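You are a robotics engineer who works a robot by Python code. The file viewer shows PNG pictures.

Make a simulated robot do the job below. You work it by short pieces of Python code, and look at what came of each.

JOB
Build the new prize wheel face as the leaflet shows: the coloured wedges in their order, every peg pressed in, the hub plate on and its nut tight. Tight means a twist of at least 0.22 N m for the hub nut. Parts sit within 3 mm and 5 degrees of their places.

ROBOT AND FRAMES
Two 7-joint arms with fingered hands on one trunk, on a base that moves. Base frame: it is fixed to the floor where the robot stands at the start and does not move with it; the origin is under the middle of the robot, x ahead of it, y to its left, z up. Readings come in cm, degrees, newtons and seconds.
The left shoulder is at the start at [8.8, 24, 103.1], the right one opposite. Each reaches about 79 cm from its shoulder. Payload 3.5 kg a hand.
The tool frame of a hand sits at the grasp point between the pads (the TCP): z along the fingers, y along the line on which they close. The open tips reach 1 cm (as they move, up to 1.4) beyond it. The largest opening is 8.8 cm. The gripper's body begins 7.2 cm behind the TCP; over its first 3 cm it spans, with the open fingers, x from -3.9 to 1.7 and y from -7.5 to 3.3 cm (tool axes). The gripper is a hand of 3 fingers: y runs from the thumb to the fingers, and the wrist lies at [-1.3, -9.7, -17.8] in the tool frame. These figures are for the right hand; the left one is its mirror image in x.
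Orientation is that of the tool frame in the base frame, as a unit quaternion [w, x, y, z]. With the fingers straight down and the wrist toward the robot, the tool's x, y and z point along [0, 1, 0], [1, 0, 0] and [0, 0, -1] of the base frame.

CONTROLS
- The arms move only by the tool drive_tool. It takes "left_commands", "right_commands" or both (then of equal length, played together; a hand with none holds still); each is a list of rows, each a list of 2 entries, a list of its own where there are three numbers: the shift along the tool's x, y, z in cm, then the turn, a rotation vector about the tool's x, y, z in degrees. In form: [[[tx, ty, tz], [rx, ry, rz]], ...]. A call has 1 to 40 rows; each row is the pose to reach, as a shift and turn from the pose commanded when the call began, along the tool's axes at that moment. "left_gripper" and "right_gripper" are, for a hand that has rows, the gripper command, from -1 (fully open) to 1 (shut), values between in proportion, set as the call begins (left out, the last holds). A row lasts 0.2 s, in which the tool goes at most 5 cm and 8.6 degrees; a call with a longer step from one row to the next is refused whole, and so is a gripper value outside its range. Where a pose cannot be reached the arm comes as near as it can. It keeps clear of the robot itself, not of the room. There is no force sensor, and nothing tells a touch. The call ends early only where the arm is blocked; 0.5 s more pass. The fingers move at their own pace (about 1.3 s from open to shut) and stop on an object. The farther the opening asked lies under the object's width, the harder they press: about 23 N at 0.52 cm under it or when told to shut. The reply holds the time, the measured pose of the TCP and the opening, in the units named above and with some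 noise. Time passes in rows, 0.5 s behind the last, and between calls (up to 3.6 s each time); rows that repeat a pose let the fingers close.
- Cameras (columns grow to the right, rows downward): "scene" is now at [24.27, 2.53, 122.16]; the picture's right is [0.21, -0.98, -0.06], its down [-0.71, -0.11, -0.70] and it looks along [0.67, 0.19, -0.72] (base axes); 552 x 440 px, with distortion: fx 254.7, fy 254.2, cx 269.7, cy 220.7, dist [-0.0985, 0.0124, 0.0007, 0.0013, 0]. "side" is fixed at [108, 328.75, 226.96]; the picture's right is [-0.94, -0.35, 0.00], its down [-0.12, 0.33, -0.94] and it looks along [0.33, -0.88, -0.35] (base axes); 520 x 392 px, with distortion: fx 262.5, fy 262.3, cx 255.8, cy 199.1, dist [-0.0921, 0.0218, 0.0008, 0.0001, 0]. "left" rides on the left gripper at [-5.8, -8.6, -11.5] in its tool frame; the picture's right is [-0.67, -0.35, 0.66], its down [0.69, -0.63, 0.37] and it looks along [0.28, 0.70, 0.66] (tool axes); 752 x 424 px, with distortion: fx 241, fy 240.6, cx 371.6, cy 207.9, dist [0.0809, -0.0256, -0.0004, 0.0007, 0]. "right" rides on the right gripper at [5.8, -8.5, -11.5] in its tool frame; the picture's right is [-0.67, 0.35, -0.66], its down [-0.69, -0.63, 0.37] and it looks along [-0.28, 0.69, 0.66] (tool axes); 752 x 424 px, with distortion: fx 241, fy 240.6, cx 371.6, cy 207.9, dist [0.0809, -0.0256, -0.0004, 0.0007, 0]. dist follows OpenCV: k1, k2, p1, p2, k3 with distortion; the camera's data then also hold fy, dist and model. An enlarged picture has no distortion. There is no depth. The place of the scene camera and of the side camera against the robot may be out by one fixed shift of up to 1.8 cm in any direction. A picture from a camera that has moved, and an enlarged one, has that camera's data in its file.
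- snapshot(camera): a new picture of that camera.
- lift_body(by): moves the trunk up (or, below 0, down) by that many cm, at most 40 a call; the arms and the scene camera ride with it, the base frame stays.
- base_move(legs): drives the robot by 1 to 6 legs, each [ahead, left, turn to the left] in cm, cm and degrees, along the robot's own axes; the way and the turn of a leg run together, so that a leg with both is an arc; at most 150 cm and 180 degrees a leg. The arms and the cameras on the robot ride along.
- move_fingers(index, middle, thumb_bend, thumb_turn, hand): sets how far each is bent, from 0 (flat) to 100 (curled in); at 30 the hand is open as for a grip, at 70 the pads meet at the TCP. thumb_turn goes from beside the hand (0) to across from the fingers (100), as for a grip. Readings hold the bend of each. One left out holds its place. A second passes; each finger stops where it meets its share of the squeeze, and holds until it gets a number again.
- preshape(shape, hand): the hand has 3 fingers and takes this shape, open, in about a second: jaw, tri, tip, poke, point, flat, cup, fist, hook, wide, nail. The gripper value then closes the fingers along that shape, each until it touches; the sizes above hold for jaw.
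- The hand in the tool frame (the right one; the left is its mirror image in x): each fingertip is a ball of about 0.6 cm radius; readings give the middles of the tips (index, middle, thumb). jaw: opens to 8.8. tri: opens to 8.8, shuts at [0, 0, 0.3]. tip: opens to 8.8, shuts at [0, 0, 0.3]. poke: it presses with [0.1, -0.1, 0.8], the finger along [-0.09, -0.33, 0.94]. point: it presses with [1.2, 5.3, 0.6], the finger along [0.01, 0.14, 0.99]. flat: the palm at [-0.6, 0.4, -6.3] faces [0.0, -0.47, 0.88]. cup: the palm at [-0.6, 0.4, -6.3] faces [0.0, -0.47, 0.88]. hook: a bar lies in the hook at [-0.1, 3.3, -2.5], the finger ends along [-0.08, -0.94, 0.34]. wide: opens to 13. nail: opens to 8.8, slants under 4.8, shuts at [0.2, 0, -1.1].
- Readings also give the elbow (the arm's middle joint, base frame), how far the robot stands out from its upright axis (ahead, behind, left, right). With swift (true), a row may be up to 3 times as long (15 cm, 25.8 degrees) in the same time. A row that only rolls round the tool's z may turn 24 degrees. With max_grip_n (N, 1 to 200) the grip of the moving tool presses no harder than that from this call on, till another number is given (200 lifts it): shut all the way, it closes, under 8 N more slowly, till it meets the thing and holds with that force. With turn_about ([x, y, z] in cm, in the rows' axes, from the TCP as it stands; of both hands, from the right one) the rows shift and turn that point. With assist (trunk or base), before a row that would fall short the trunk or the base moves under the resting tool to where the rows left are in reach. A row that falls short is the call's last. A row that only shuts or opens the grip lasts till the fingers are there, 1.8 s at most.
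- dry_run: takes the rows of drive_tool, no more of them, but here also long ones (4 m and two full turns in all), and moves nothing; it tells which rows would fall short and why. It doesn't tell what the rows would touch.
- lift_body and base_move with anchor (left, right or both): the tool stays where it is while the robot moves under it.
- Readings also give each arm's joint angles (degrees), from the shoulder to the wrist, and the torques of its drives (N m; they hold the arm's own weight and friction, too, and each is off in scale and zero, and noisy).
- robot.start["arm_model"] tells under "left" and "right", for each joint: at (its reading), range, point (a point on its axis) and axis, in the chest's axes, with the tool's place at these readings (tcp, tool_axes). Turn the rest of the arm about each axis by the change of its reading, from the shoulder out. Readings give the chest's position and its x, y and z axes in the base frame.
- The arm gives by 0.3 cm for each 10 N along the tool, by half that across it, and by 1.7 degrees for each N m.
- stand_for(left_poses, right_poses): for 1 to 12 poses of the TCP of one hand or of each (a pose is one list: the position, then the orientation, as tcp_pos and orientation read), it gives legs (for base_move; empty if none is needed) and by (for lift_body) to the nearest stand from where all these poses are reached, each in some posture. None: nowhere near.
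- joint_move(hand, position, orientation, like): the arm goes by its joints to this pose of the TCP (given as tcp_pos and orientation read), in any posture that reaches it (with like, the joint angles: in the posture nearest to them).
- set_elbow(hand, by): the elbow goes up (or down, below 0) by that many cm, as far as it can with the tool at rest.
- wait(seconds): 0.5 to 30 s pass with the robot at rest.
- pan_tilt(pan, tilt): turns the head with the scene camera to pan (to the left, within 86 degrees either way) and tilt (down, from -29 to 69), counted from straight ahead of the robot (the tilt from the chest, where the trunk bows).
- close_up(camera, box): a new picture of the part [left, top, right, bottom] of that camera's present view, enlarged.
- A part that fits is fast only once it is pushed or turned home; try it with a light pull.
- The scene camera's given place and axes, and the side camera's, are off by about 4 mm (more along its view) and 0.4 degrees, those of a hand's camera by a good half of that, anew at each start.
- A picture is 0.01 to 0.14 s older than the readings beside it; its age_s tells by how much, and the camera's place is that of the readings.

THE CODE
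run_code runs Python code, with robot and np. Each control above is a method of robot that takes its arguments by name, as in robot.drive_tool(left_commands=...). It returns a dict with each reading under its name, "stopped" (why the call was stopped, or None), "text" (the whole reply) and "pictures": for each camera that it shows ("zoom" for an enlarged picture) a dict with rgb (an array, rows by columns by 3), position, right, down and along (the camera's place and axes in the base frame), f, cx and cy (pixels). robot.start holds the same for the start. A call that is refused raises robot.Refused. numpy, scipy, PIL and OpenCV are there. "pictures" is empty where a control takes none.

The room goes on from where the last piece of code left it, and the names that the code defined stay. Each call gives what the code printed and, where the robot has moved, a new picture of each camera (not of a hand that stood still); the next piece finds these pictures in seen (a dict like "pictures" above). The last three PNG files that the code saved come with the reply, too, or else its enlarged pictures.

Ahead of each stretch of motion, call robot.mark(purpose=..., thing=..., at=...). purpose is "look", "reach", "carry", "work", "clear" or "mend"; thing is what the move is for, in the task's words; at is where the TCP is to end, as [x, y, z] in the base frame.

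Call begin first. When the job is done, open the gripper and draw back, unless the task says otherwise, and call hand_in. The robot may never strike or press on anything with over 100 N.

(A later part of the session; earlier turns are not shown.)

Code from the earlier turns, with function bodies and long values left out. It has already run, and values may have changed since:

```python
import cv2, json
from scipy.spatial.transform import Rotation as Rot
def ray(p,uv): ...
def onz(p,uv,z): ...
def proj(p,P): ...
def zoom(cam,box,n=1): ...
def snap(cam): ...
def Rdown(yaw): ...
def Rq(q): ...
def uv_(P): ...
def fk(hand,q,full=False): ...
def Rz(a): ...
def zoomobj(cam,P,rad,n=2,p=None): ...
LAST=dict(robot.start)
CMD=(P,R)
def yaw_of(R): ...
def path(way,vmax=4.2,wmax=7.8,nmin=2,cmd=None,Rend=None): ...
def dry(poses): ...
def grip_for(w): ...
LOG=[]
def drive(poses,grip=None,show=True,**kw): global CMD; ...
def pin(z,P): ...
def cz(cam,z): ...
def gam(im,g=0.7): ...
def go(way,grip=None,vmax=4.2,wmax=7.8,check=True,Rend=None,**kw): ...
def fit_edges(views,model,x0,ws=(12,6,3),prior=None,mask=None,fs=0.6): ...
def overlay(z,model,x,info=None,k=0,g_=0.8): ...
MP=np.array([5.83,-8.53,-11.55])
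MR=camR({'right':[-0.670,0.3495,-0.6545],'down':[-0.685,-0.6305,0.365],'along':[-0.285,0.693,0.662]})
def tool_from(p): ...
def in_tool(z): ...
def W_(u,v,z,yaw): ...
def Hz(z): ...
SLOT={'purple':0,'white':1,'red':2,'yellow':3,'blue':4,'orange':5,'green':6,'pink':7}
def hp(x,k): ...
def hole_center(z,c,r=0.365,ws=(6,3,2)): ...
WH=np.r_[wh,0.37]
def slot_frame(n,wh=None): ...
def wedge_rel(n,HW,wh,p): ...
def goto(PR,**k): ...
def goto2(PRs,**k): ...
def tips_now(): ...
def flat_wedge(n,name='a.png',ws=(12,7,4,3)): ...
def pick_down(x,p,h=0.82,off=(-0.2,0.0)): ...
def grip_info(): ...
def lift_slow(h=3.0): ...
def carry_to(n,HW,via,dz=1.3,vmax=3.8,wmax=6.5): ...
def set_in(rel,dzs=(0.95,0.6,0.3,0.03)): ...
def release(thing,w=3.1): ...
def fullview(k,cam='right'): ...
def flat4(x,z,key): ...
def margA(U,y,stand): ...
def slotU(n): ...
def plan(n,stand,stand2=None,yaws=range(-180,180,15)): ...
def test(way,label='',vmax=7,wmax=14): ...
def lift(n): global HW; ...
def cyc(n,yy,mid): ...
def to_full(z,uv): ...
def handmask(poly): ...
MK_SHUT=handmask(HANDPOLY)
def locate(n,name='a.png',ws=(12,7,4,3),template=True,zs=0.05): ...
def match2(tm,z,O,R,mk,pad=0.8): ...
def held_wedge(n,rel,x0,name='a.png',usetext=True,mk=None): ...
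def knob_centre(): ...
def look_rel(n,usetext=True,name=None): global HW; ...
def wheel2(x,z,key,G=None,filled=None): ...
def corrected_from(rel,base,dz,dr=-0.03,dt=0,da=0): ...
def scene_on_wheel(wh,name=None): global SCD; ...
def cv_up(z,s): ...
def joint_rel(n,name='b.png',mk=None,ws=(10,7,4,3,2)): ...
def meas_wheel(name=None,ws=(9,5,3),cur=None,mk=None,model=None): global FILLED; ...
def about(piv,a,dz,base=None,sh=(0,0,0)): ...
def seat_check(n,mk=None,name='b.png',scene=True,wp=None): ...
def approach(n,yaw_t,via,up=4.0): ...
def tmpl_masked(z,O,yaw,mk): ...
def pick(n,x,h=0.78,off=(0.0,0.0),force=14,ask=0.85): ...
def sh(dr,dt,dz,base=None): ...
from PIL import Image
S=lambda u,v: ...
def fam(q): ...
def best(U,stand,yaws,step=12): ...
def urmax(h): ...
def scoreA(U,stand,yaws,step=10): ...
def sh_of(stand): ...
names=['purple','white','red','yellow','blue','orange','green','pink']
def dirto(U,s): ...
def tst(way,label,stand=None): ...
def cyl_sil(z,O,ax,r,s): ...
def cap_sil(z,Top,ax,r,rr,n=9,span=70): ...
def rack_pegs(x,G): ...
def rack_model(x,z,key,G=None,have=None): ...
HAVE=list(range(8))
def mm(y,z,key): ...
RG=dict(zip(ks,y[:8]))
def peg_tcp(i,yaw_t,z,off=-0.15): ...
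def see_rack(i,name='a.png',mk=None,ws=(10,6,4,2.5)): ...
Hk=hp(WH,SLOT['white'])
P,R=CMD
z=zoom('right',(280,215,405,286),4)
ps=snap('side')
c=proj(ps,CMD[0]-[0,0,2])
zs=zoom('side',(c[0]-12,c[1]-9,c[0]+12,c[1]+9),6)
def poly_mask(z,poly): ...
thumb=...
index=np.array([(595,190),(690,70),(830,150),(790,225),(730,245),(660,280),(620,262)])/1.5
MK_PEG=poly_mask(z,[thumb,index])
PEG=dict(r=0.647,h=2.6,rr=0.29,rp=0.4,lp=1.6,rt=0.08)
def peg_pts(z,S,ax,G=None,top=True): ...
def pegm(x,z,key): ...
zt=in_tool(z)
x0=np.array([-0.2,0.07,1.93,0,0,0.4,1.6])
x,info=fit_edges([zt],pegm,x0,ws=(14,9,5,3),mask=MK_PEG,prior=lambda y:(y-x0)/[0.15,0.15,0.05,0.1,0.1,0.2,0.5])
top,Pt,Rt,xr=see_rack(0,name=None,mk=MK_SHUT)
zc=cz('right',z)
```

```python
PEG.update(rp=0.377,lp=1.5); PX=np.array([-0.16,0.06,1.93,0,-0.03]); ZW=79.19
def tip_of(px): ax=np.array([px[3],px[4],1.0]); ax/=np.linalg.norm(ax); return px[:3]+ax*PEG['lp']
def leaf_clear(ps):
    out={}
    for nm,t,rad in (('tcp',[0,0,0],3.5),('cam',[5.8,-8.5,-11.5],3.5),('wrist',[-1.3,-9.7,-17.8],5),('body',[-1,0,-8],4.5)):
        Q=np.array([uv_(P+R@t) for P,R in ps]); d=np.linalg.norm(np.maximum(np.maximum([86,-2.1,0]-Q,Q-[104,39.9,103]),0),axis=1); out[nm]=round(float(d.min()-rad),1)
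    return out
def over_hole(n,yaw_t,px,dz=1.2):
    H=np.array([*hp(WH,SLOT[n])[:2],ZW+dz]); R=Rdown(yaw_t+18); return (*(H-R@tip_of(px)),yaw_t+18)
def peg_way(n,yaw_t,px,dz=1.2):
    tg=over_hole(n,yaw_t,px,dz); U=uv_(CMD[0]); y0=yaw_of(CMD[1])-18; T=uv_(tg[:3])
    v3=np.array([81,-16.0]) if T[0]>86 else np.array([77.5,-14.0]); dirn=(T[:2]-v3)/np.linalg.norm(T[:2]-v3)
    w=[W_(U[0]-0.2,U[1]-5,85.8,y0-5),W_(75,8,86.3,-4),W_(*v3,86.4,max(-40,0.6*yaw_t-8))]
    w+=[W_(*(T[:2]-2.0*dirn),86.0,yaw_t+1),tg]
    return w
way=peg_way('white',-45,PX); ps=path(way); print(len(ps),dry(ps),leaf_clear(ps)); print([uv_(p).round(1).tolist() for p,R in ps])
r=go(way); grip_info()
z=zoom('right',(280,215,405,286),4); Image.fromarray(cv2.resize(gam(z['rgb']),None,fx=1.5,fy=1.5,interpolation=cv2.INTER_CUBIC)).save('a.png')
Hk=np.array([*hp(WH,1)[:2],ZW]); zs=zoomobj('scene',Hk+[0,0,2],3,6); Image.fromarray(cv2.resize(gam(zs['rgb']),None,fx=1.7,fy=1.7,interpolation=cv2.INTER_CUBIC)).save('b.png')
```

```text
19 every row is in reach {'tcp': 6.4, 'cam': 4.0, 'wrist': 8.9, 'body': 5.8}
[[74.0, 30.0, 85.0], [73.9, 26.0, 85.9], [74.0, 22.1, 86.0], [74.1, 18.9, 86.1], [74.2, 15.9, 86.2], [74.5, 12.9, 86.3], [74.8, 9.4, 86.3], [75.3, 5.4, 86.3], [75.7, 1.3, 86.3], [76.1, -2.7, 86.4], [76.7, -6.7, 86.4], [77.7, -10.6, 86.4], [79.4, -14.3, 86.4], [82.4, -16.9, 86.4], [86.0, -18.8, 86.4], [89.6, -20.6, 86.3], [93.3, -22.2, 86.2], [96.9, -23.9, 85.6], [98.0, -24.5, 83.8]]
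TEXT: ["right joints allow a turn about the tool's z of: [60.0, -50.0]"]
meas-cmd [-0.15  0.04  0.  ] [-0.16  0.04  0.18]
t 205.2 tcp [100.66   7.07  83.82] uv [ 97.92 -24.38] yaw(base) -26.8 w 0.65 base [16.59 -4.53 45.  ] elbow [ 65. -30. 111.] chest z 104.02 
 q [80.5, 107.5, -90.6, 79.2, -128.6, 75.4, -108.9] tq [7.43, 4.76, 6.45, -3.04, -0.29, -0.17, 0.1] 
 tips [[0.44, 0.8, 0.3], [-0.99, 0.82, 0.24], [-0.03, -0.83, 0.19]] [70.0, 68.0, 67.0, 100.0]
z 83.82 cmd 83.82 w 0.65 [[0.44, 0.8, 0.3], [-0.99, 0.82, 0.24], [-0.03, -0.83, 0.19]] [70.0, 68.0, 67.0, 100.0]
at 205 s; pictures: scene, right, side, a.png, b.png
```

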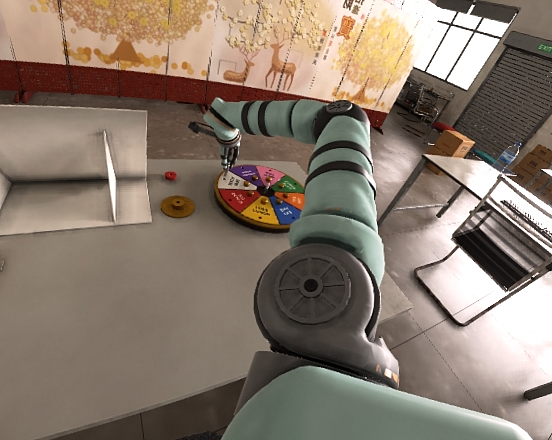

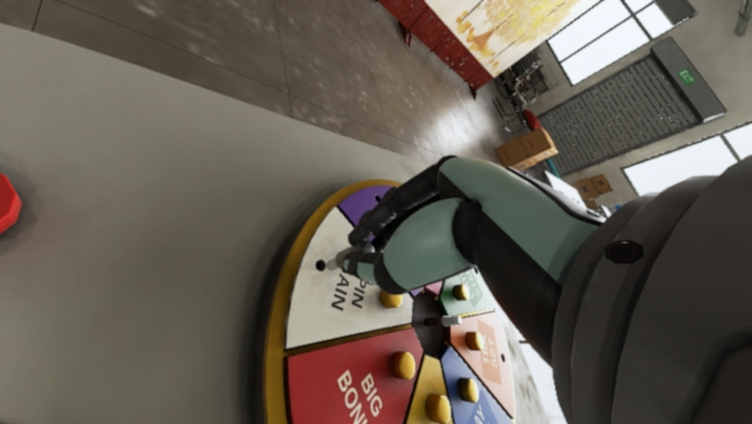

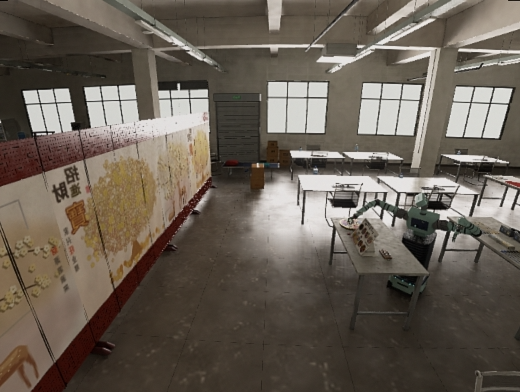

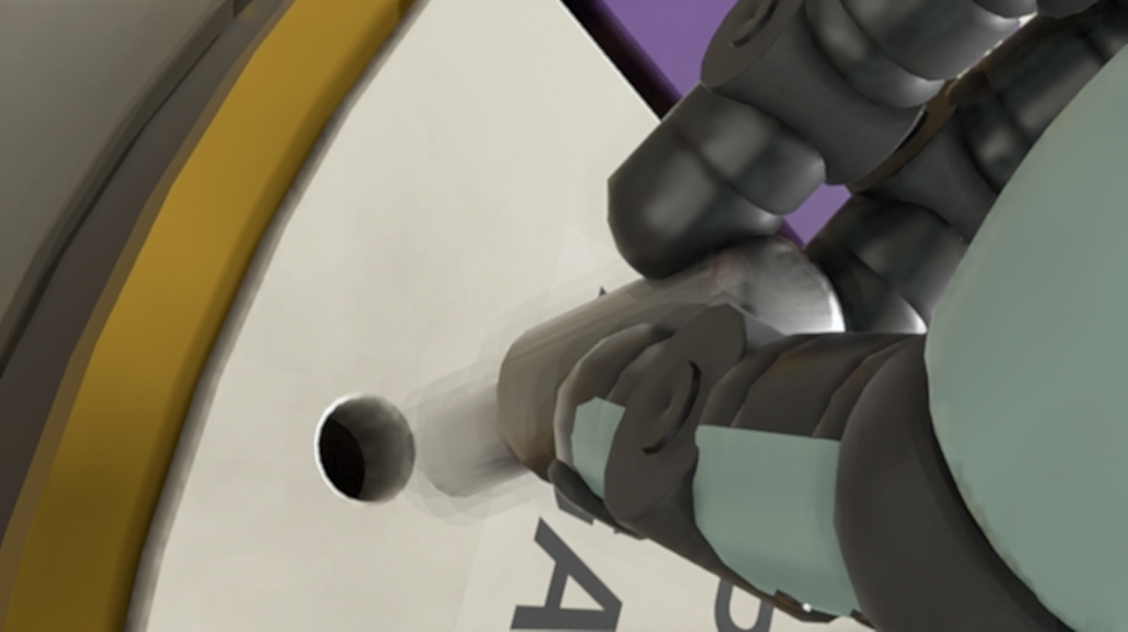

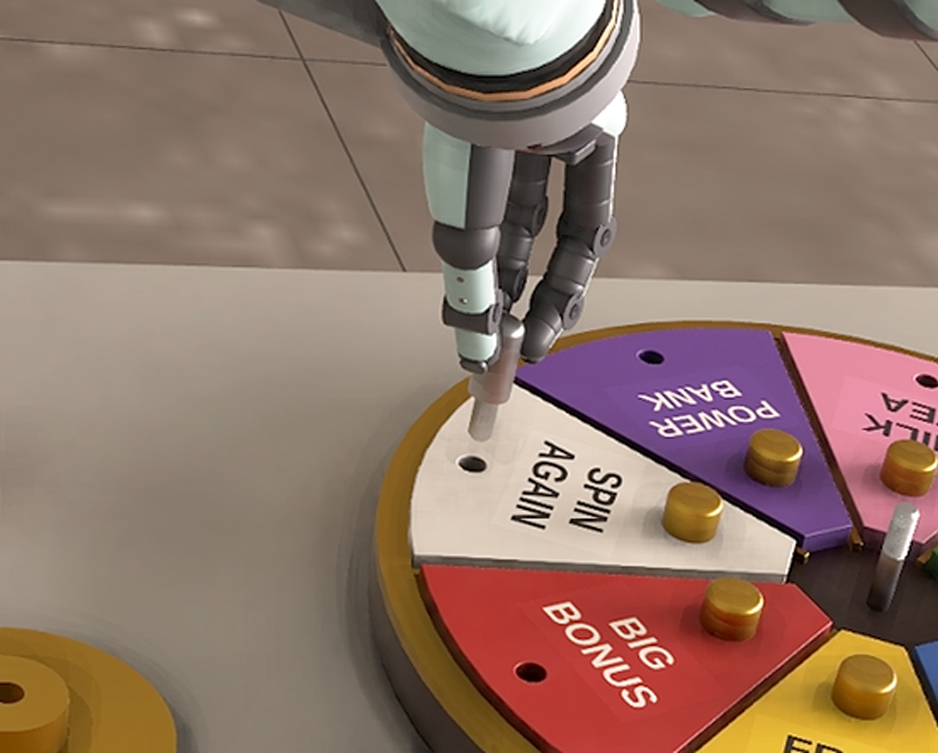

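```python
def ring(H,r,n=20):
    a=np.linspace(0,2*np.pi,n,endpoint=False); return H+r*np.c_[np.cos(a),np.sin(a),0*a],np.c_[-np.sin(a),np.cos(a),0*a]
def dark_blob(z,P,rad,r=0.445):
    """the middle of the dark hole near P, by matching a filled ellipse"""
    g=cv2.GaussianBlur(z['rgb'].astype(np.float32).max(2),(0,0),1); u0=pin(z,P)[0]; pts=pin(z,ring(np.array(P),r,40)[0])-u0; po=pin(z,ring(np.array(P),r*1.5,40)[0])-u0
    m=int(np.abs(po).max()+2); A=np.zeros((2*m+1,2*m+1),np.float32); B=A.copy()
    cv2.fillPoly(A,[np.round(pts+m).astype(np.int32)],1); cv2.fillPoly(B,[np.round(po+m).astype(np.int32)],1); B-=A
    sc=cv2.filter2D(np.log(g+10),-1,B/B.sum()-A/A.sum()); yy,xx=np.mgrid[:g.shape[0],:g.shape[1]]; k=np.abs(pts).max()/r
    sc[np.hypot(xx-u0[0],yy-u0[1])>rad*k]=-9; v,u=np.unravel_index(sc.argmax(),sc.shape); return np.array([u,v],float),sc.max()
def shifted(z,d): q=dict(z); q['position']=z['position']+d; return q
def peg_views(n):
    p=snap('right'); Pt,Rt=tool_from(p); zh=cz('right',zoom('right',(270,215,395,286),4))
    H0=np.array([*hp(WH,SLOT[n])[:2],ZW]); zs=cz('scene',zoomobj('scene',H0+[0,0,2],3,8)); return Pt,Rt,zh,zs,H0
def occl(z,pts,S,ax):
    """which of the points are hidden by the peg"""
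    c=np.array(z['position']); hid=np.zeros(len(pts),bool)
    for s,r in [(s,PEG['rp']+0.06) for s in np.linspace(0,PEG['lp'],12)]+[(-s,PEG['r']+0.06) for s in np.linspace(0,PEG['h'],14)]:
        C=S+ax*s; t=((C-c)@ax)/((pts-c)@ax); Q=c+(pts-c)*t[:,None]; hid|=(np.linalg.norm(Q-C,axis=1)<r)&(t<1)
    return hid
def peg_joint(n,px,V=None,ws=(8,5,3,2),lps=0.002,hole=None,usescene=True):
    Pt,Rt,zh,zs,H0=V or peg_views(n)
    if hole is None:
        u,sc=dark_blob(zh,H0,0.7); H=onz(zh,u,ZW); u2,sc2=dark_blob(zs,H+[0.1,0.4,-0.3],1.0)
        r_=ray(zs,u2)[0]; o=np.array(zs['position']); d0=(H-o)-r_*((H-o)@r_)
    else: H,d0=hole
    x0=np.r_[px,H,d0,PEG['lp']]
    def parts(x):
        ax=Rt@np.array([x[3],x[4],1.0]); return Pt+Rt@x[:3],ax/np.linalg.norm(ax),x[5:8]
    def model(x,z,key):
        S,ax,H=parts(x); sc=z is zs; zz=shifted(z,x[8:11]) if sc else z; G=dict(PEG,lp=x[11])
        if sc:
            a=[cyl_sil(zz,S,ax,G['r'],-np.linspace(0.1,0.7,5)),cap_sil(zz,S,ax,G['r'],0.03,9,70),cyl_sil(zz,S,ax,G['rp'],np.linspace(0.5,G['lp']-0.15,8)),cap_sil(zz,S+ax*G['lp'],ax,G['rp'],G['rt'],7,60)]
            P=np.vstack([b[0] for b in a]); Tn=np.vstack([b[1] for b in a])
        else: P,Tn=peg_pts(zz,S,ax,G)
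        Q,Tq=ring(H,0.445)
        if key is None: key=(P[:,2]>H[2]+0.03,~occl(zz,Q,S,ax))
        P=np.vstack([P[key[0]],Q[key[1]]]); Tn=np.vstack([Tn[key[0]],Tq[key[1]]])
        return (P-x[8:11] if sc else P),Tn,key
    m=lambda z,uv: MK_PEG(z,uv) if z is zh else np.ones(len(uv),bool)
    pri=lambda x:(x-x0)/[0.15,0.15,0.06,0.08,0.08,0.3,0.3,0.08,0.4,0.4,0.4,lps]*0.5
    x,info=fit_edges([zh,zs] if usescene else [zh],model,x0,ws=ws,mask=m,prior=pri)
    S,ax,H=parts(x); tip=S+ax*x[11]
    print('peg in tool',x[:5].round(3).tolist(),'lp %.2f'%x[11],'hole',H.round(2).tolist(),'scene d',x[8:11].round(2).tolist(),info['n'],info['inl'],round(info['rms'],2))
    print('   tip-hole',(tip-H).round(3).tolist(),'in tool axes',(Rt.T@(tip-H)).round(3).tolist(),'tilt deg',np.degrees(ax[:2]).round(1).tolist())
    A=overlay(zh,model,x)[90:,100:]; zs2=cv_up(zs,3); im=gam(zs2['rgb'],0.8)
    for u in pin(zs2,model(x,zs,None)[0]): cv2.circle(im,tuple(np.round(u*16).astype(int).tolist()),18,(0,255,255),-1,cv2.LINE_AA,4)
    c=pin(zs2,H+[0,0,2]-x[8:11])[0].astype(int); B=im[max(c[1]-165,0):c[1]+165,max(c[0]-150,0):c[0]+150]
    out=np.zeros((340,A.shape[1]+300,3),np.uint8); out[:A.shape[0],:A.shape[1]]=A[:340]; out[:B.shape[0],A.shape[1]:A.shape[1]+B.shape[1]]=B
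    Image.fromarray(cv2.resize(out,None,fx=1.4,fy=1.4,interpolation=cv2.INTER_CUBIC)).save('a.png')
    return dict(x=x,S=S,ax=ax,H=H,tip=tip,Pt=Pt,Rt=Rt,d=x[8:11],px=x[:5])
V=peg_views('white')
J=peg_joint('white',PX,V,lps=0.3)
J=peg_joint('white',J['px'],V,lps=0.3,ws=(4,3,2))
```

```text
peg in tool [-0.224, 0.106, 1.925, 0.022, -0.052] lp 1.52 hole [100.91, 6.88, 79.08] scene d [-0.4, -0.4, 0.44] 125 112 0.47
   tip-hole [-0.301, -0.043, 1.335] in tool axes [-0.179, -0.244, -1.335] tilt deg [-2.0, 2.2]
peg in tool [-0.227, 0.111, 1.933, 0.021, -0.053] lp 1.51 hole [100.91, 6.87, 79.07] scene d [-0.35, -0.41, 0.41] 126 112 0.49
   tip-hole [-0.301, -0.047, 1.342] in tool axes [-0.182, -0.242, -1.343] tilt deg [-2.1, 2.2]
at 205 s; pictures: a.png
```

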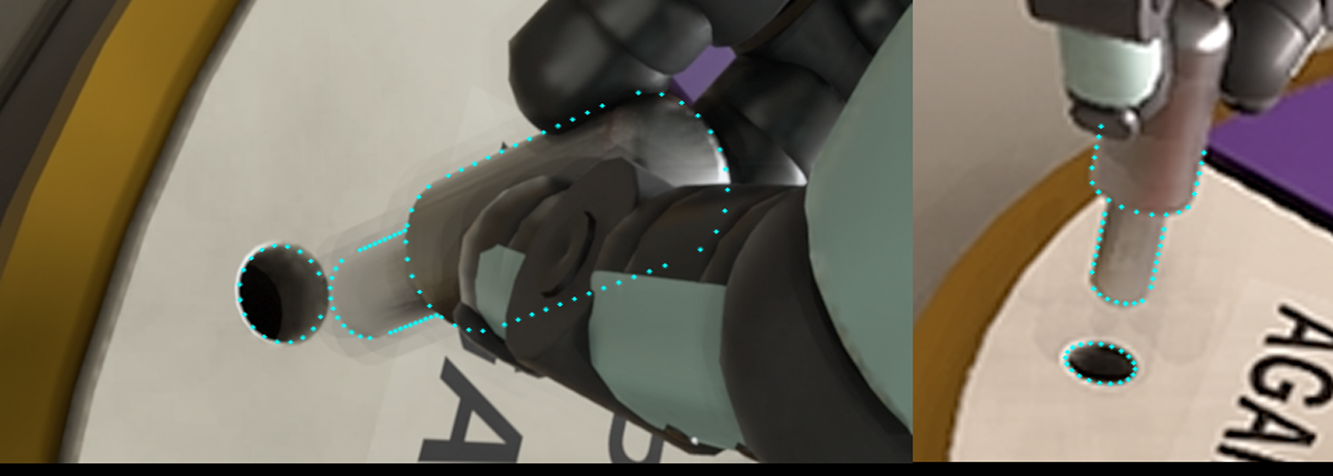

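```python
def peg_pose(J,dz,cmd=None,level=1.0,off=(0,0)):
    P,R=cmd or CMD; w=np.cross(J['ax'],[0,0,-1.0]); dR=Rot.from_rotvec(w*level).as_matrix()
    return J['H']+[off[0],off[1],dz]+dR@(P-J['tip']),dR@R
r=drive([peg_pose(J,0.8),peg_pose(J,0.3)],show=False); grip_info()
def again(J,n,**kw):
    V=peg_views(n); Pt,Rt,zh,zs,H0=V
    return peg_joint(n,J['px'],V,**kw)
J2=again(J,'white')
```

```text
TEXT: ["right joints allow a turn about the tool's z of: [60.0, -50.0]"]
z 82.57 cmd 82.77 w 0.65 [[0.49, 0.7, 0.3], [-0.99, 0.82, 0.24], [-0.03, -0.83, 0.19]] [70.0, 68.0, 67.0, 100.0]
peg in tool [-0.213, 0.082, 1.892, 0.019, -0.054] lp 1.50 hole [100.91, 6.85, 79.01] scene d [-0.16, -0.44, 0.2] 124 122 0.31
   tip-hole [0.019, -0.009, 0.232] in tool axes [-0.004, 0.032, -0.231] tilt deg [-0.2, 0.2]
at 206 s; pictures: scene, right, side, a.png
```

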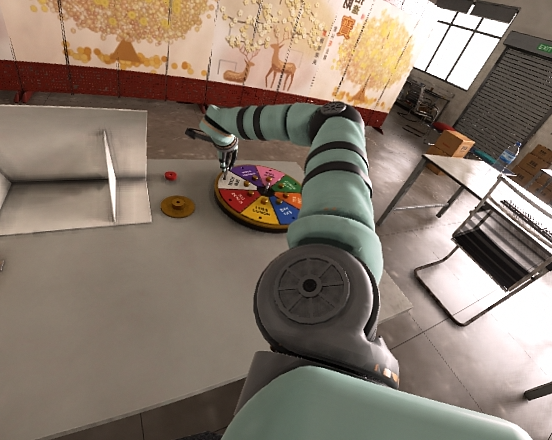

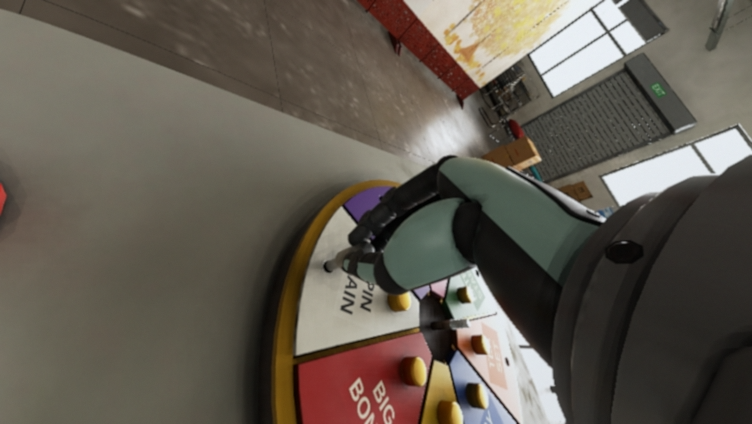

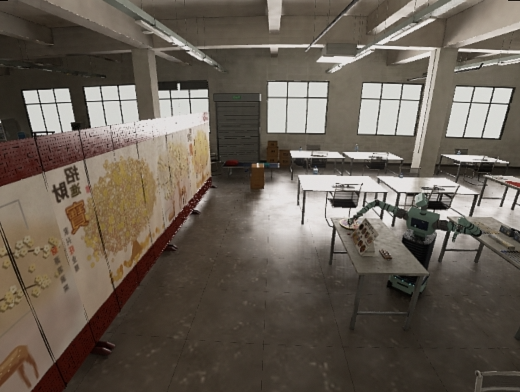

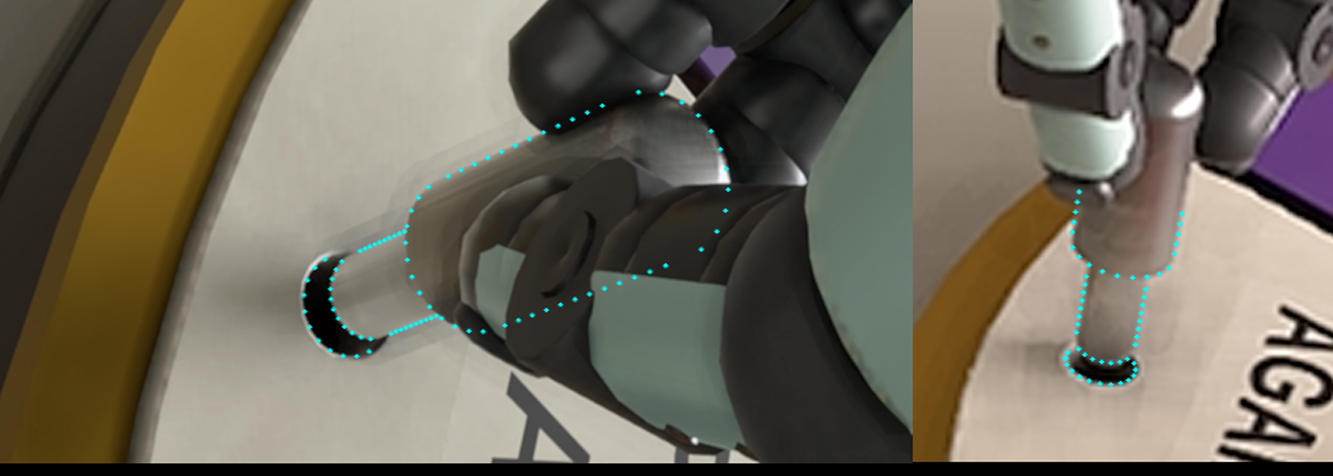

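```python
Os,Rs=slot_frame('white'); off=(Rs@[-0.025,0.03,0])[:2]
J=J2; C0=CMD
robot.mark(purpose='work',thing='peg',at=[float(v) for v in peg_pose(J,-1.5)[0]])
r=drive([peg_pose(J,d,level=0,off=off) for d in (-0.05,-0.4,-0.75,-1.05)],show=False); grip_info(); print(LAST['right_joint torques'])
def hole_hint(J):
    return (J['H'],J['d'])
V=peg_views('white')
J3=peg_joint('white',J['px'],V,hole=hole_hint(J))
```

```text
TEXT: ["right joints allow a turn about the tool's z of: [60.0, -50.0]"]
z 81.61 cmd 81.49 w 0.58 [[0.49, 0.7, 0.3], [-0.99, 0.82, 0.24], [-0.12, -0.89, 0.26]] [70.0, 68.0, 67.0, 100.0]
[5.91, 4.97, 4.67, -2.16, -0.04, -0.23, 0.15]
peg in tool [-0.19, 0.099, 1.903, 0.078, -0.029] lp 1.50 hole [100.82, 6.95, 79.1] scene d [-0.06, -0.31, 0.21] 66 59 0.46
   tip-hole [0.209, 0.078, -0.845] in tool axes [0.18, 0.111, 0.848] tilt deg [2.5, 2.6]
at 207 s; pictures: scene, right, side, a.png
```

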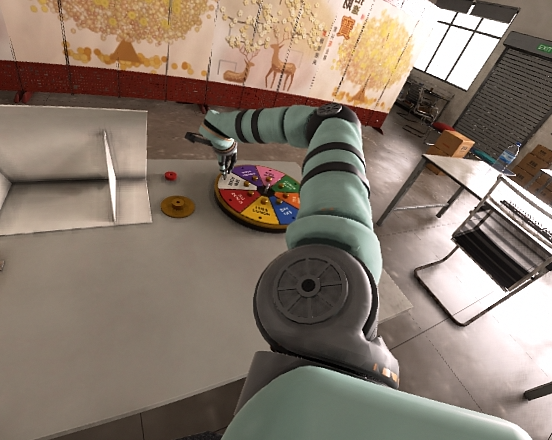

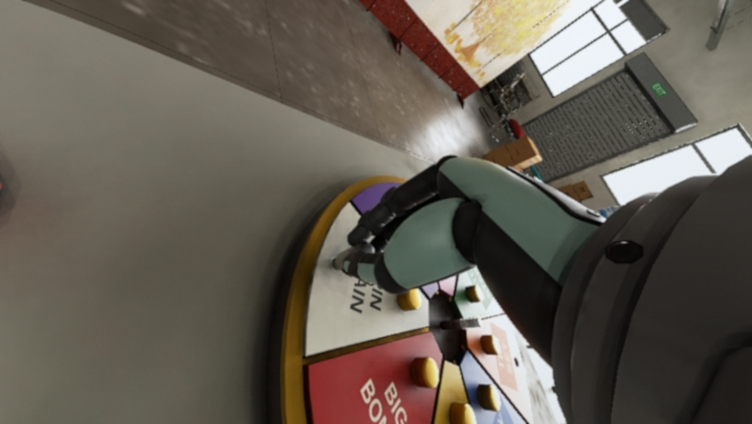

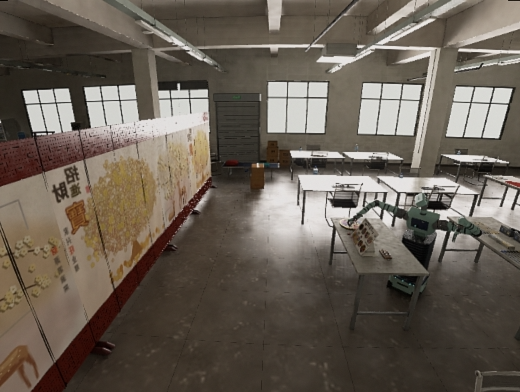

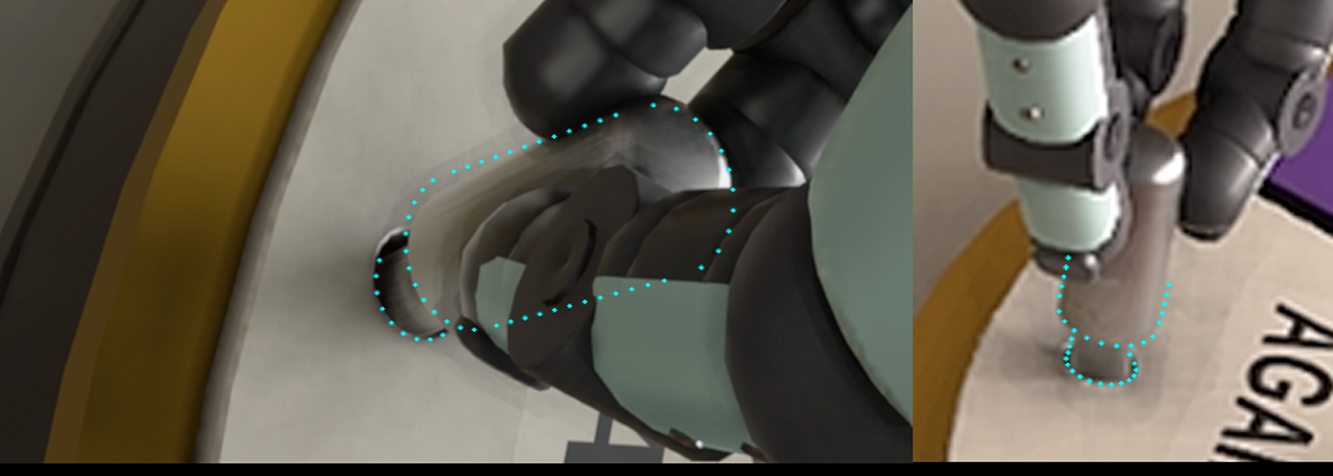

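```python
def look_peg(n,name='a.png'):
    zh=zoom('right',(290,215,415,286),3); H0=np.array([*hp(WH,SLOT[n])[:2],ZW]); zs=cz('scene',zoomobj('scene',H0+[0,0,2],3,8)); zs2=cv_up(zs,3)
    c=pin(zs2,H0+[0.15,0.4,1.5])[0].astype(int); B=gam(zs2['rgb'],0.8)[max(c[1]-210,0):c[1]+210,max(c[0]-170,0):c[0]+170]
    A=gam(zh['rgb'],0.8); out=np.zeros((A.shape[0],A.shape[1]+340,3),np.uint8); out[:,:A.shape[1]]=A; out[:B.shape[0],A.shape[1]:A.shape[1]+B.shape[1]]=B[:A.shape[0]]
    Image.fromarray(cv2.resize(out,None,fx=1.2,fy=1.2,interpolation=cv2.INTER_CUBIC)).save(name)
r=drive([peg_pose(J,d,cmd=C0,level=0,off=off) for d in (-1.3,-1.55)],show=False); grip_info(); print(LAST['right_joint torques'])
look_peg('white')
```

```text
TEXT: ["right joints allow a turn about the tool's z of: [60.0, -50.0]"]
z 81.47 cmd 80.99 w 0.7 [[0.55, 0.57, 0.24], [-0.89, 0.93, 0.34], [-0.12, -0.89, 0.26]] [71.0, 68.0, 67.0, 100.0]
[5.07, 3.52, 3.41, -1.28, 0.39, 0.01, 0.1]
at 208 s; pictures: scene, side, a.png
```

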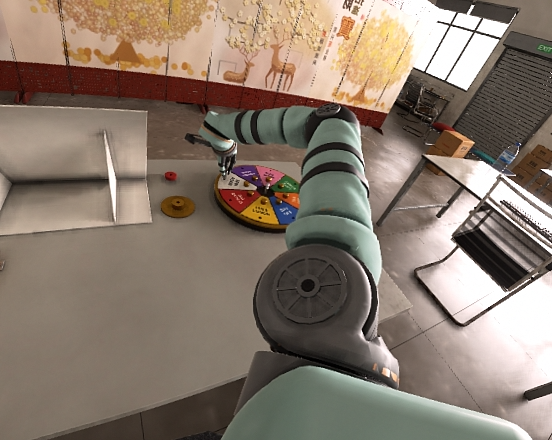

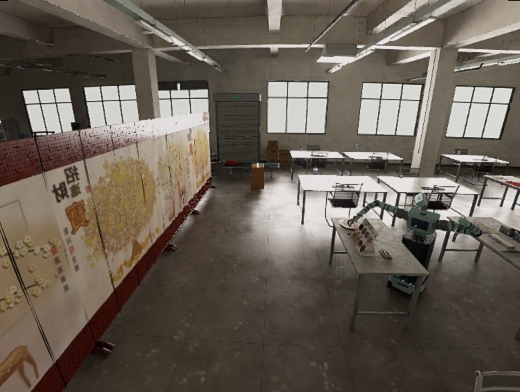

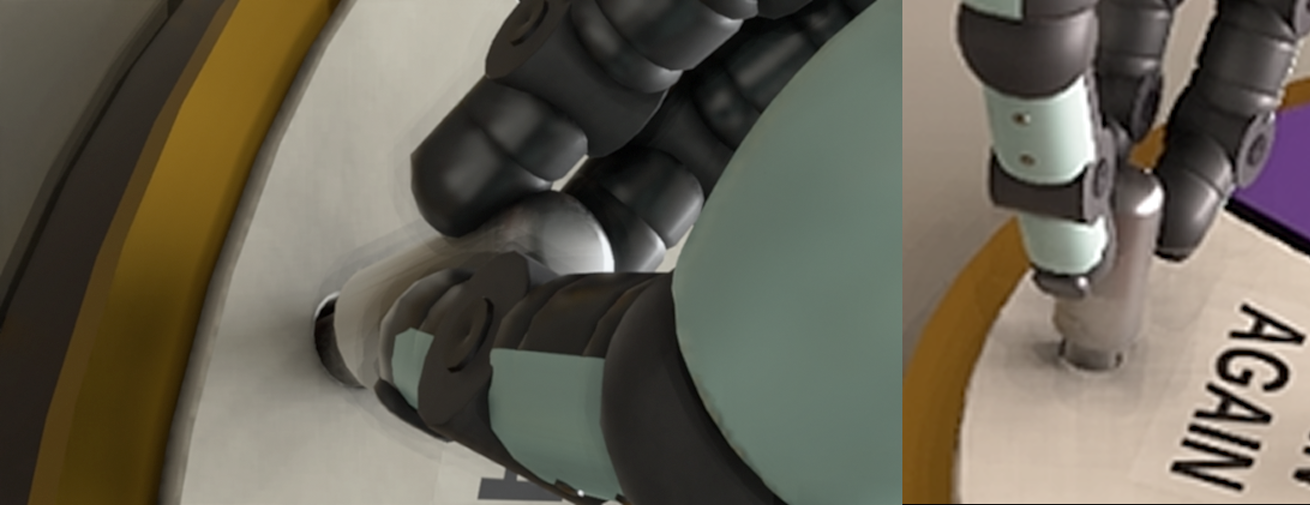

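```python
def jac_now(q=None):
    q=np.array(LAST['right_joint angles']) if q is None else q
    P,R,pts,axs=fk('right',q,True); Rc=np.array(LAST['chest axes']).T
    Jv=np.array([np.cross(a,P-p) for a,p in zip(axs,pts)])/100
    return np.hstack([Jv@Rc.T,axs@Rc.T])
def force(t0,t1=None,full=False):
    t1=LAST['right_joint torques'] if t1 is None else t1; Jm=jac_now(); dt=np.array(t1)-np.array(t0); w=np.array([1,1,1,1.5,3,3,3.])
    A=Jm if full else Jm[:,:3]; F=-np.linalg.lstsq(A*w[:,None],dt*w,rcond=None)[0]; return F,dt+A@F
for L in LOG[-4:]: print(L['r']['right_joint torques'],np.round(np.array(L['r']['right_tcp_pos'])-L['cmd'][0],2), Rot.from_matrix(Rq(L['r']['right_orientation'])@L['cmd'][1].T).as_rotvec(degrees=True).round(2))
T0=LOG[-3]['r']['right_joint torques']
print(force(T0)); print(force(T0,LOG[-2]['r']['right_joint torques']))
V=peg_views('white')
px=J['px'].copy(); px[3]+=0.08; px[2]-=0.1
J3=peg_joint('white',px,V,hole=hole_hint(J),ws=(12,8,5,3,2))
zs=cv_up(V[3],5); c=pin(zs,J3['H']+[0,0,1.3]-J3['d'])[0].astype(int); im=gam(zs['rgb'],0.9)
for P in (J3['H']-J3['d']+np.array([0,0,1.])*np.linspace(-0.8,4,25)[:,None]): cv2.circle(im,tuple(np.round(pin(zs,P)[0]).astype(int).tolist()),1,(255,0,0),-1)
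Image.fromarray(im[c[1]-280:c[1]+200,c[0]-250:c[0]+250]).save('b.png')
```

```text
[7.43, 4.76, 6.45, -3.04, -0.29, -0.17, 0.1] [-0.15  0.04  0.  ] [-0.16  0.04  0.18]
[6.74, 5.32, 6.05, -2.6, -0.24, -0.2, 0.13] [-0.18  0.05 -0.2 ] [-0.12  0.12  0.08]
[5.91, 4.97, 4.67, -2.16, -0.04, -0.23, 0.15] [-0.08 -0.01  0.12] [-0.12  0.12  0.08]
[5.07, 3.52, 3.41, -1.28, 0.39, 0.01, 0.1] [-0.11  0.1   0.48] [-0.06  0.03  0.24]
(array([0.43, 0.55, 6.92]), array([ 0.52,  0.2 , -0.7 ,  0.16, -0.02, -0.06,  0.04]))
(array([-0.66,  0.47,  3.27]), array([ 0.23,  0.34, -0.44,  0.18,  0.02, -0.1 ,  0.04]))
peg in tool [-0.264, 0.021, 1.803, 0.06, -0.051] lp 1.50 hole [100.91, 6.87, 79.01] scene d [-0.08, -0.37, 0.44] 50 45 0.45
   tip-hole [-0.147, 0.092, -0.987] in tool axes [0.034, -0.222, 0.977] tilt deg [1.0, 2.1]
at 208 s; pictures: a.png, b.png
```

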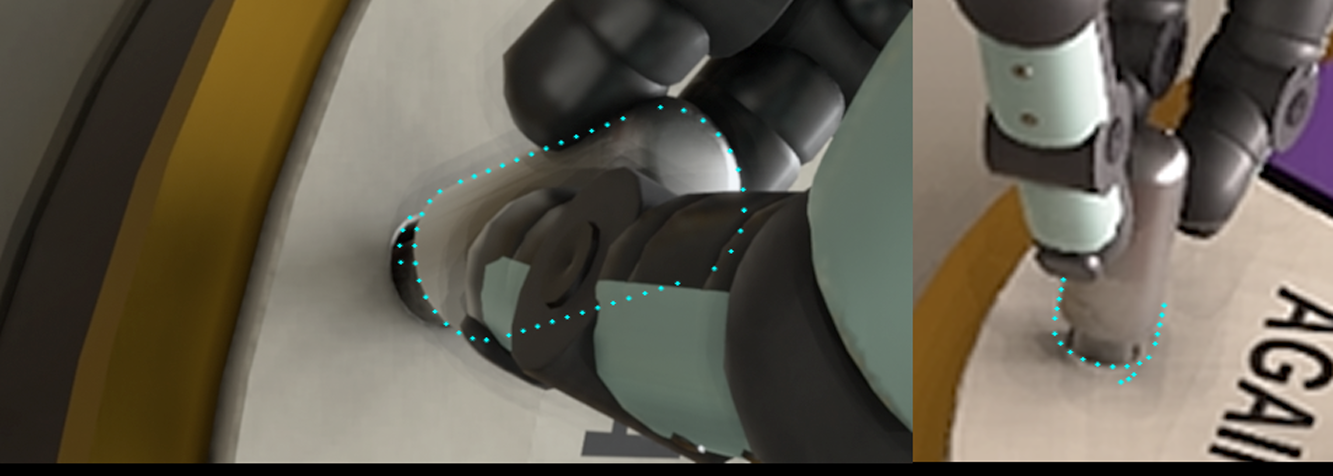

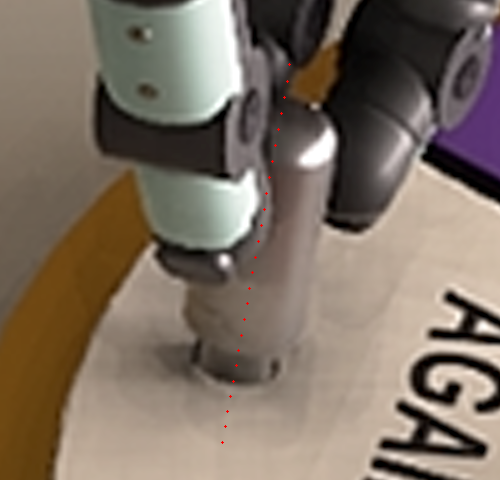

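```python
r=drive([peg_pose(J,d,cmd=C0,level=0,off=off) for d in (-1.55,-1.75,-1.95,-2.15)],grip=grip_for(0.1),max_grip_n=24,show=False); grip_info(); print(LAST['right_joint torques'],force(T0)[0])
look_peg('white')
```

```text
TEXT: ["right joints allow a turn about the tool's z of: [60.0, -50.0]"]
z 80.97 cmd 80.39 w 0.65 [[0.36, 0.5, 0.19], [-0.69, 0.92, 0.34], [-0.14, -0.81, 0.22]] [71.0, 67.0, 67.0, 100.0]
[3.41, 3.19, 2.31, -0.49, 0.62, 0.09, 0.1] [ 0.54  1.44 10.45]
at 209 s; pictures: scene, right, side, a.png
```

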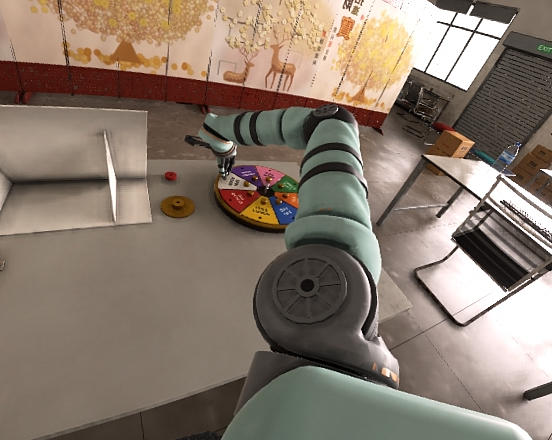

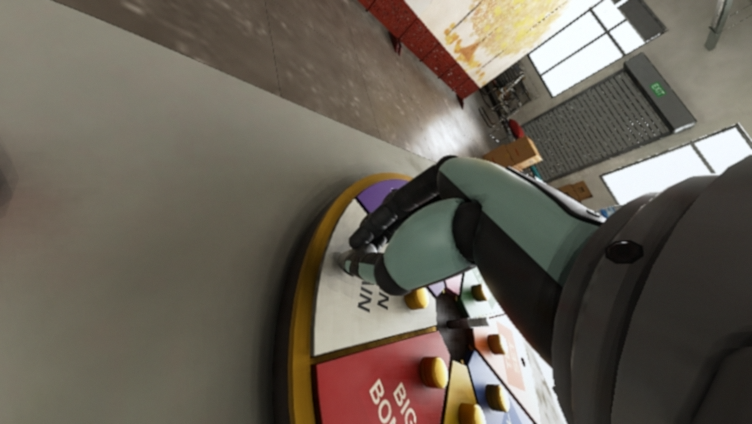

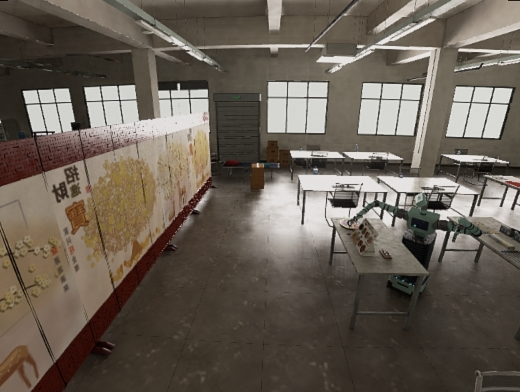

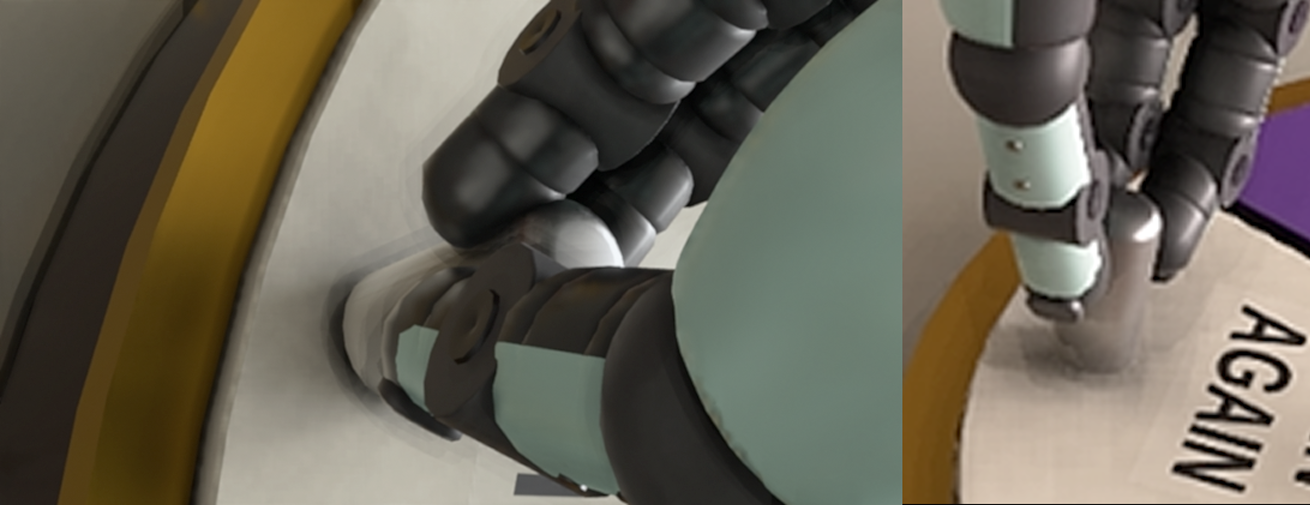

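```python
HOVER=False
def face_model(x,z,key,holes=None):
    """rim, stud, knob tops and open wedge holes of the filled wheel"""
    global FILLED
    FILLED=list(range(8)); P,Tn,key=wheel2(x,z,key); P=[P];Tn=[Tn]; c=np.array([x[0],x[1],x[3]])
    for k in range(8):
        if k in PEGGED: continue
        a,b=ring(c+Rz(x[2]+45*k)@(np.array([13.495,0,0.8])+HOFF[k]),0.445,14); P.append(a); Tn.append(b)
    return np.vstack(P),np.vstack(Tn),key
PEGGED=[1]; HOFF=np.zeros((8,3))
wh,p=meas_wheel(mk=MK_SHUT,model=face_model,name='b.png')
fix=scene_on_wheel(wh)
H=np.array([*wh[:2],wh[3]+0.8])+Rz(wh[2]+45)@[13.495+0.0,0,0]; print('hole',H)
zs=fix(zoomobj('scene',H+[0,0,2],3,8)); zh=cz('right',zoom('right',(290,215,415,286),4))
def stand_fit(H,zh,zs,x0=(0,0,0.1,0,0),ws=(10,6,4,2),mk=None,name='a.png',sides=True):
    mk=mk or MK_PEG
    def model(x,z,key):
        S=H+x[:3]; ax=np.array([x[3],x[4],-1.0]); ax/=np.linalg.norm(ax)
        a=[cyl_sil(z,S,ax,PEG['r'],-np.linspace(0.1,PEG['h']-0.4,12)),cap_sil(z,S,ax,PEG['r'],0.03,13,75),cap_sil(z,S-ax*PEG['h'],-ax,PEG['r'],PEG['rr'],13,80)]
        return np.vstack([b[0] for b in a]),np.vstack([b[1] for b in a]),None
    m=lambda z,uv: mk(z,uv) if z is zh else np.ones(len(uv),bool)
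    x,info=fit_edges([v for v in (zh,zs) if v is not None],model,x0,ws=ws,mask=m,prior=lambda x:np.array(x)/[0.07,0.07,0.5,0.08,0.08]*0.5)
    print('shoulder-hole',x[:3].round(3).tolist(),'tilt',np.degrees(x[3:]).round(1).tolist(),info['n'],info['inl'],round(info['rms'],2))
    out=np.zeros((421,752+340,3),np.uint8)
    if zh is not None: out[:,:752]=overlay(zh,model,x)[:421]
    if zs is not None:
        zs2=cv_up(zs,3); im=gam(zs2['rgb'],0.8)
        for u in pin(zs2,model(x,zs,None)[0]): cv2.circle(im,tuple(np.round(u*16).astype(int).tolist()),18,(0,255,255),-1,cv2.LINE_AA,4)
        c=pin(zs2,H+[0,0,1.5])[0].astype(int); B=im[max(c[1]-210,0):c[1]+210,max(c[0]-170,0):c[0]+170]; out[:B.shape[0],752:752+B.shape[1]]=B
    Image.fromarray(cv2.resize(out,None,fx=1.2,fy=1.2,interpolation=cv2.INTER_CUBIC)).save(name); return x
x=stand_fit(H,zh,zs)
```

```text
wheel [97.719, -6.149, 32.208, 78.627] 65 60 0.4 [60, 55, 54, 54, 53, 53, 53, 53, 53, 52, 52]
scene on wheel [ 0.16  0.25 -0.56  0.04  0.09  0.  ] 124 117 0.32
hole [100.71   7.01  79.43]
shoulder-hole [0.028, -0.022, 0.109] tilt [0.5, -0.3] 53 46 0.54
at 209 s; pictures: b.png, a.png
```

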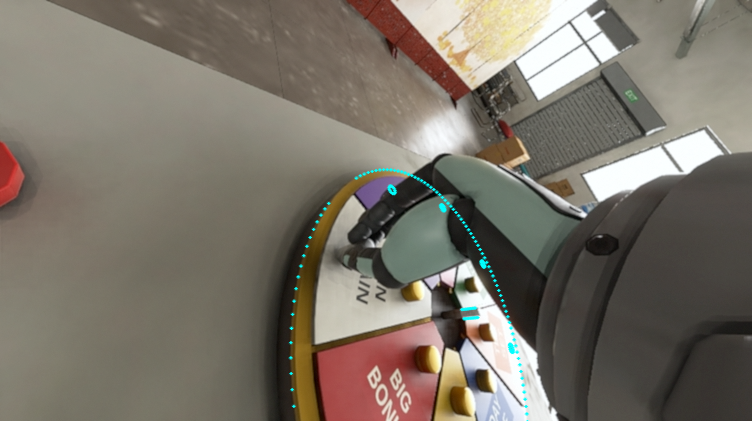

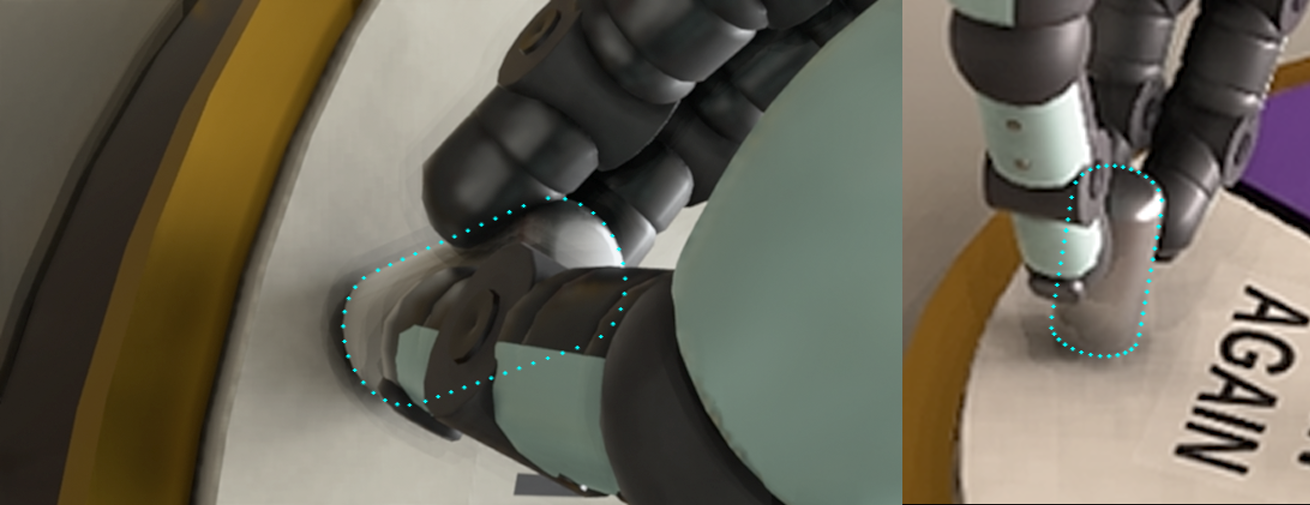

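```python
Hn=np.array([*hp(WH,1)[:2],ZW])
def scene_peg(k,name='b.png',n=10,mask=None):
    """scene camera only: height of the peg's shoulder over the wedge, taking it to stand upright in its hole"""
    global FILLED
    FILLED=list(range(8)); fix=scene_on_wheel(WH); H=np.array([*hp(WH,k)[:2],ZW]); zs=fix(zoomobj('scene',H+[0,0,1.5],3,n))
    e=np.cross([0,0,1.],H-zs['position']); e/=np.linalg.norm(e)
    def model(x,z,key):
        S=H+x[0]*e+[0,0,x[1]]; ax=np.array([0,0,-1.0])-x[2]*e; ax/=np.linalg.norm(ax)
        a=[cyl_sil(z,S,ax,PEG['r'],-np.linspace(0.1,PEG['h']-0.4,12)),cap_sil(z,S,ax,PEG['r'],0.03,13,75),cap_sil(z,S-ax*PEG['h'],-ax,PEG['r'],PEG['rr'],13,80)]
        return np.vstack([b[0] for b in a]),np.vstack([b[1] for b in a]),None
    res=[fit_edges([zs],model,[0,h0,0],ws=(4,3,2),prior=lambda x:np.array(x)/[0.1,1,0.05]*0.5) for h0 in (0,0.15,0.3,0.5)]
    x,info=max(res,key=lambda r:r[1]['inl']-r[1]['rms'])
    print('scene peg',names[k],'side %.3f height %.3f lean %.1f'%(x[0],x[1],np.degrees(x[2])),info['n'],info['inl'],round(info['rms'],2))
    zs2=cv_up(zs,4); im=gam(zs2['rgb'],0.8); im0=im.copy()
    for u in pin(zs2,model(x,zs,None)[0]): cv2.circle(im,tuple(np.round(u*16).astype(int).tolist()),18,(0,255,255),-1,cv2.LINE_AA,4)
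    c=pin(zs2,H+[0,0,1.5])[0].astype(int); sl=np.s_[max(c[1]-220,0):c[1]+200,max(c[0]-200,0):c[0]+200]
    if name: Image.fromarray(np.hstack([im0[sl],im[sl]])).save(name)
    return x,zs
xa,za=scene_peg(1,'b.png')
r=drive([peg_pose(J,d,cmd=C0,level=0,off=off) for d in (-2.4,-2.65)],show=False); grip_info(); print(LAST['right_joint torques'],force(T0)[0])
xb,zb=scene_peg(1,'c.png'); look_peg('white')
```

```text
scene on wheel [ 0.13  0.38 -0.34  0.04  0.08  0.  ] 122 118 0.31
scene peg white side -0.033 height -0.130 lean 0.3 37 31 0.54
TEXT: ["right joints allow a turn about the tool's z of: [60.0, -50.0]"]
z 80.93 cmd 79.89 w 0.65 [[0.34, 0.56, 0.22], [-0.65, 1.08, 0.29], [-0.14, -0.81, 0.22]] [71.0, 67.0, 67.0, 100.0]
[1.04, 1.7, -0.16, 0.84, 1.44, 0.74, -0.01] [ 3.55  3.47 16.11]
scene on wheel [ 0.1   0.38 -0.29  0.08  0.04  0.  ] 125 120 0.32
scene peg white side -0.031 height -0.010 lean 0.9 41 37 0.45
at 210 s; pictures: scene, side, b.png, c.png, a.png
```

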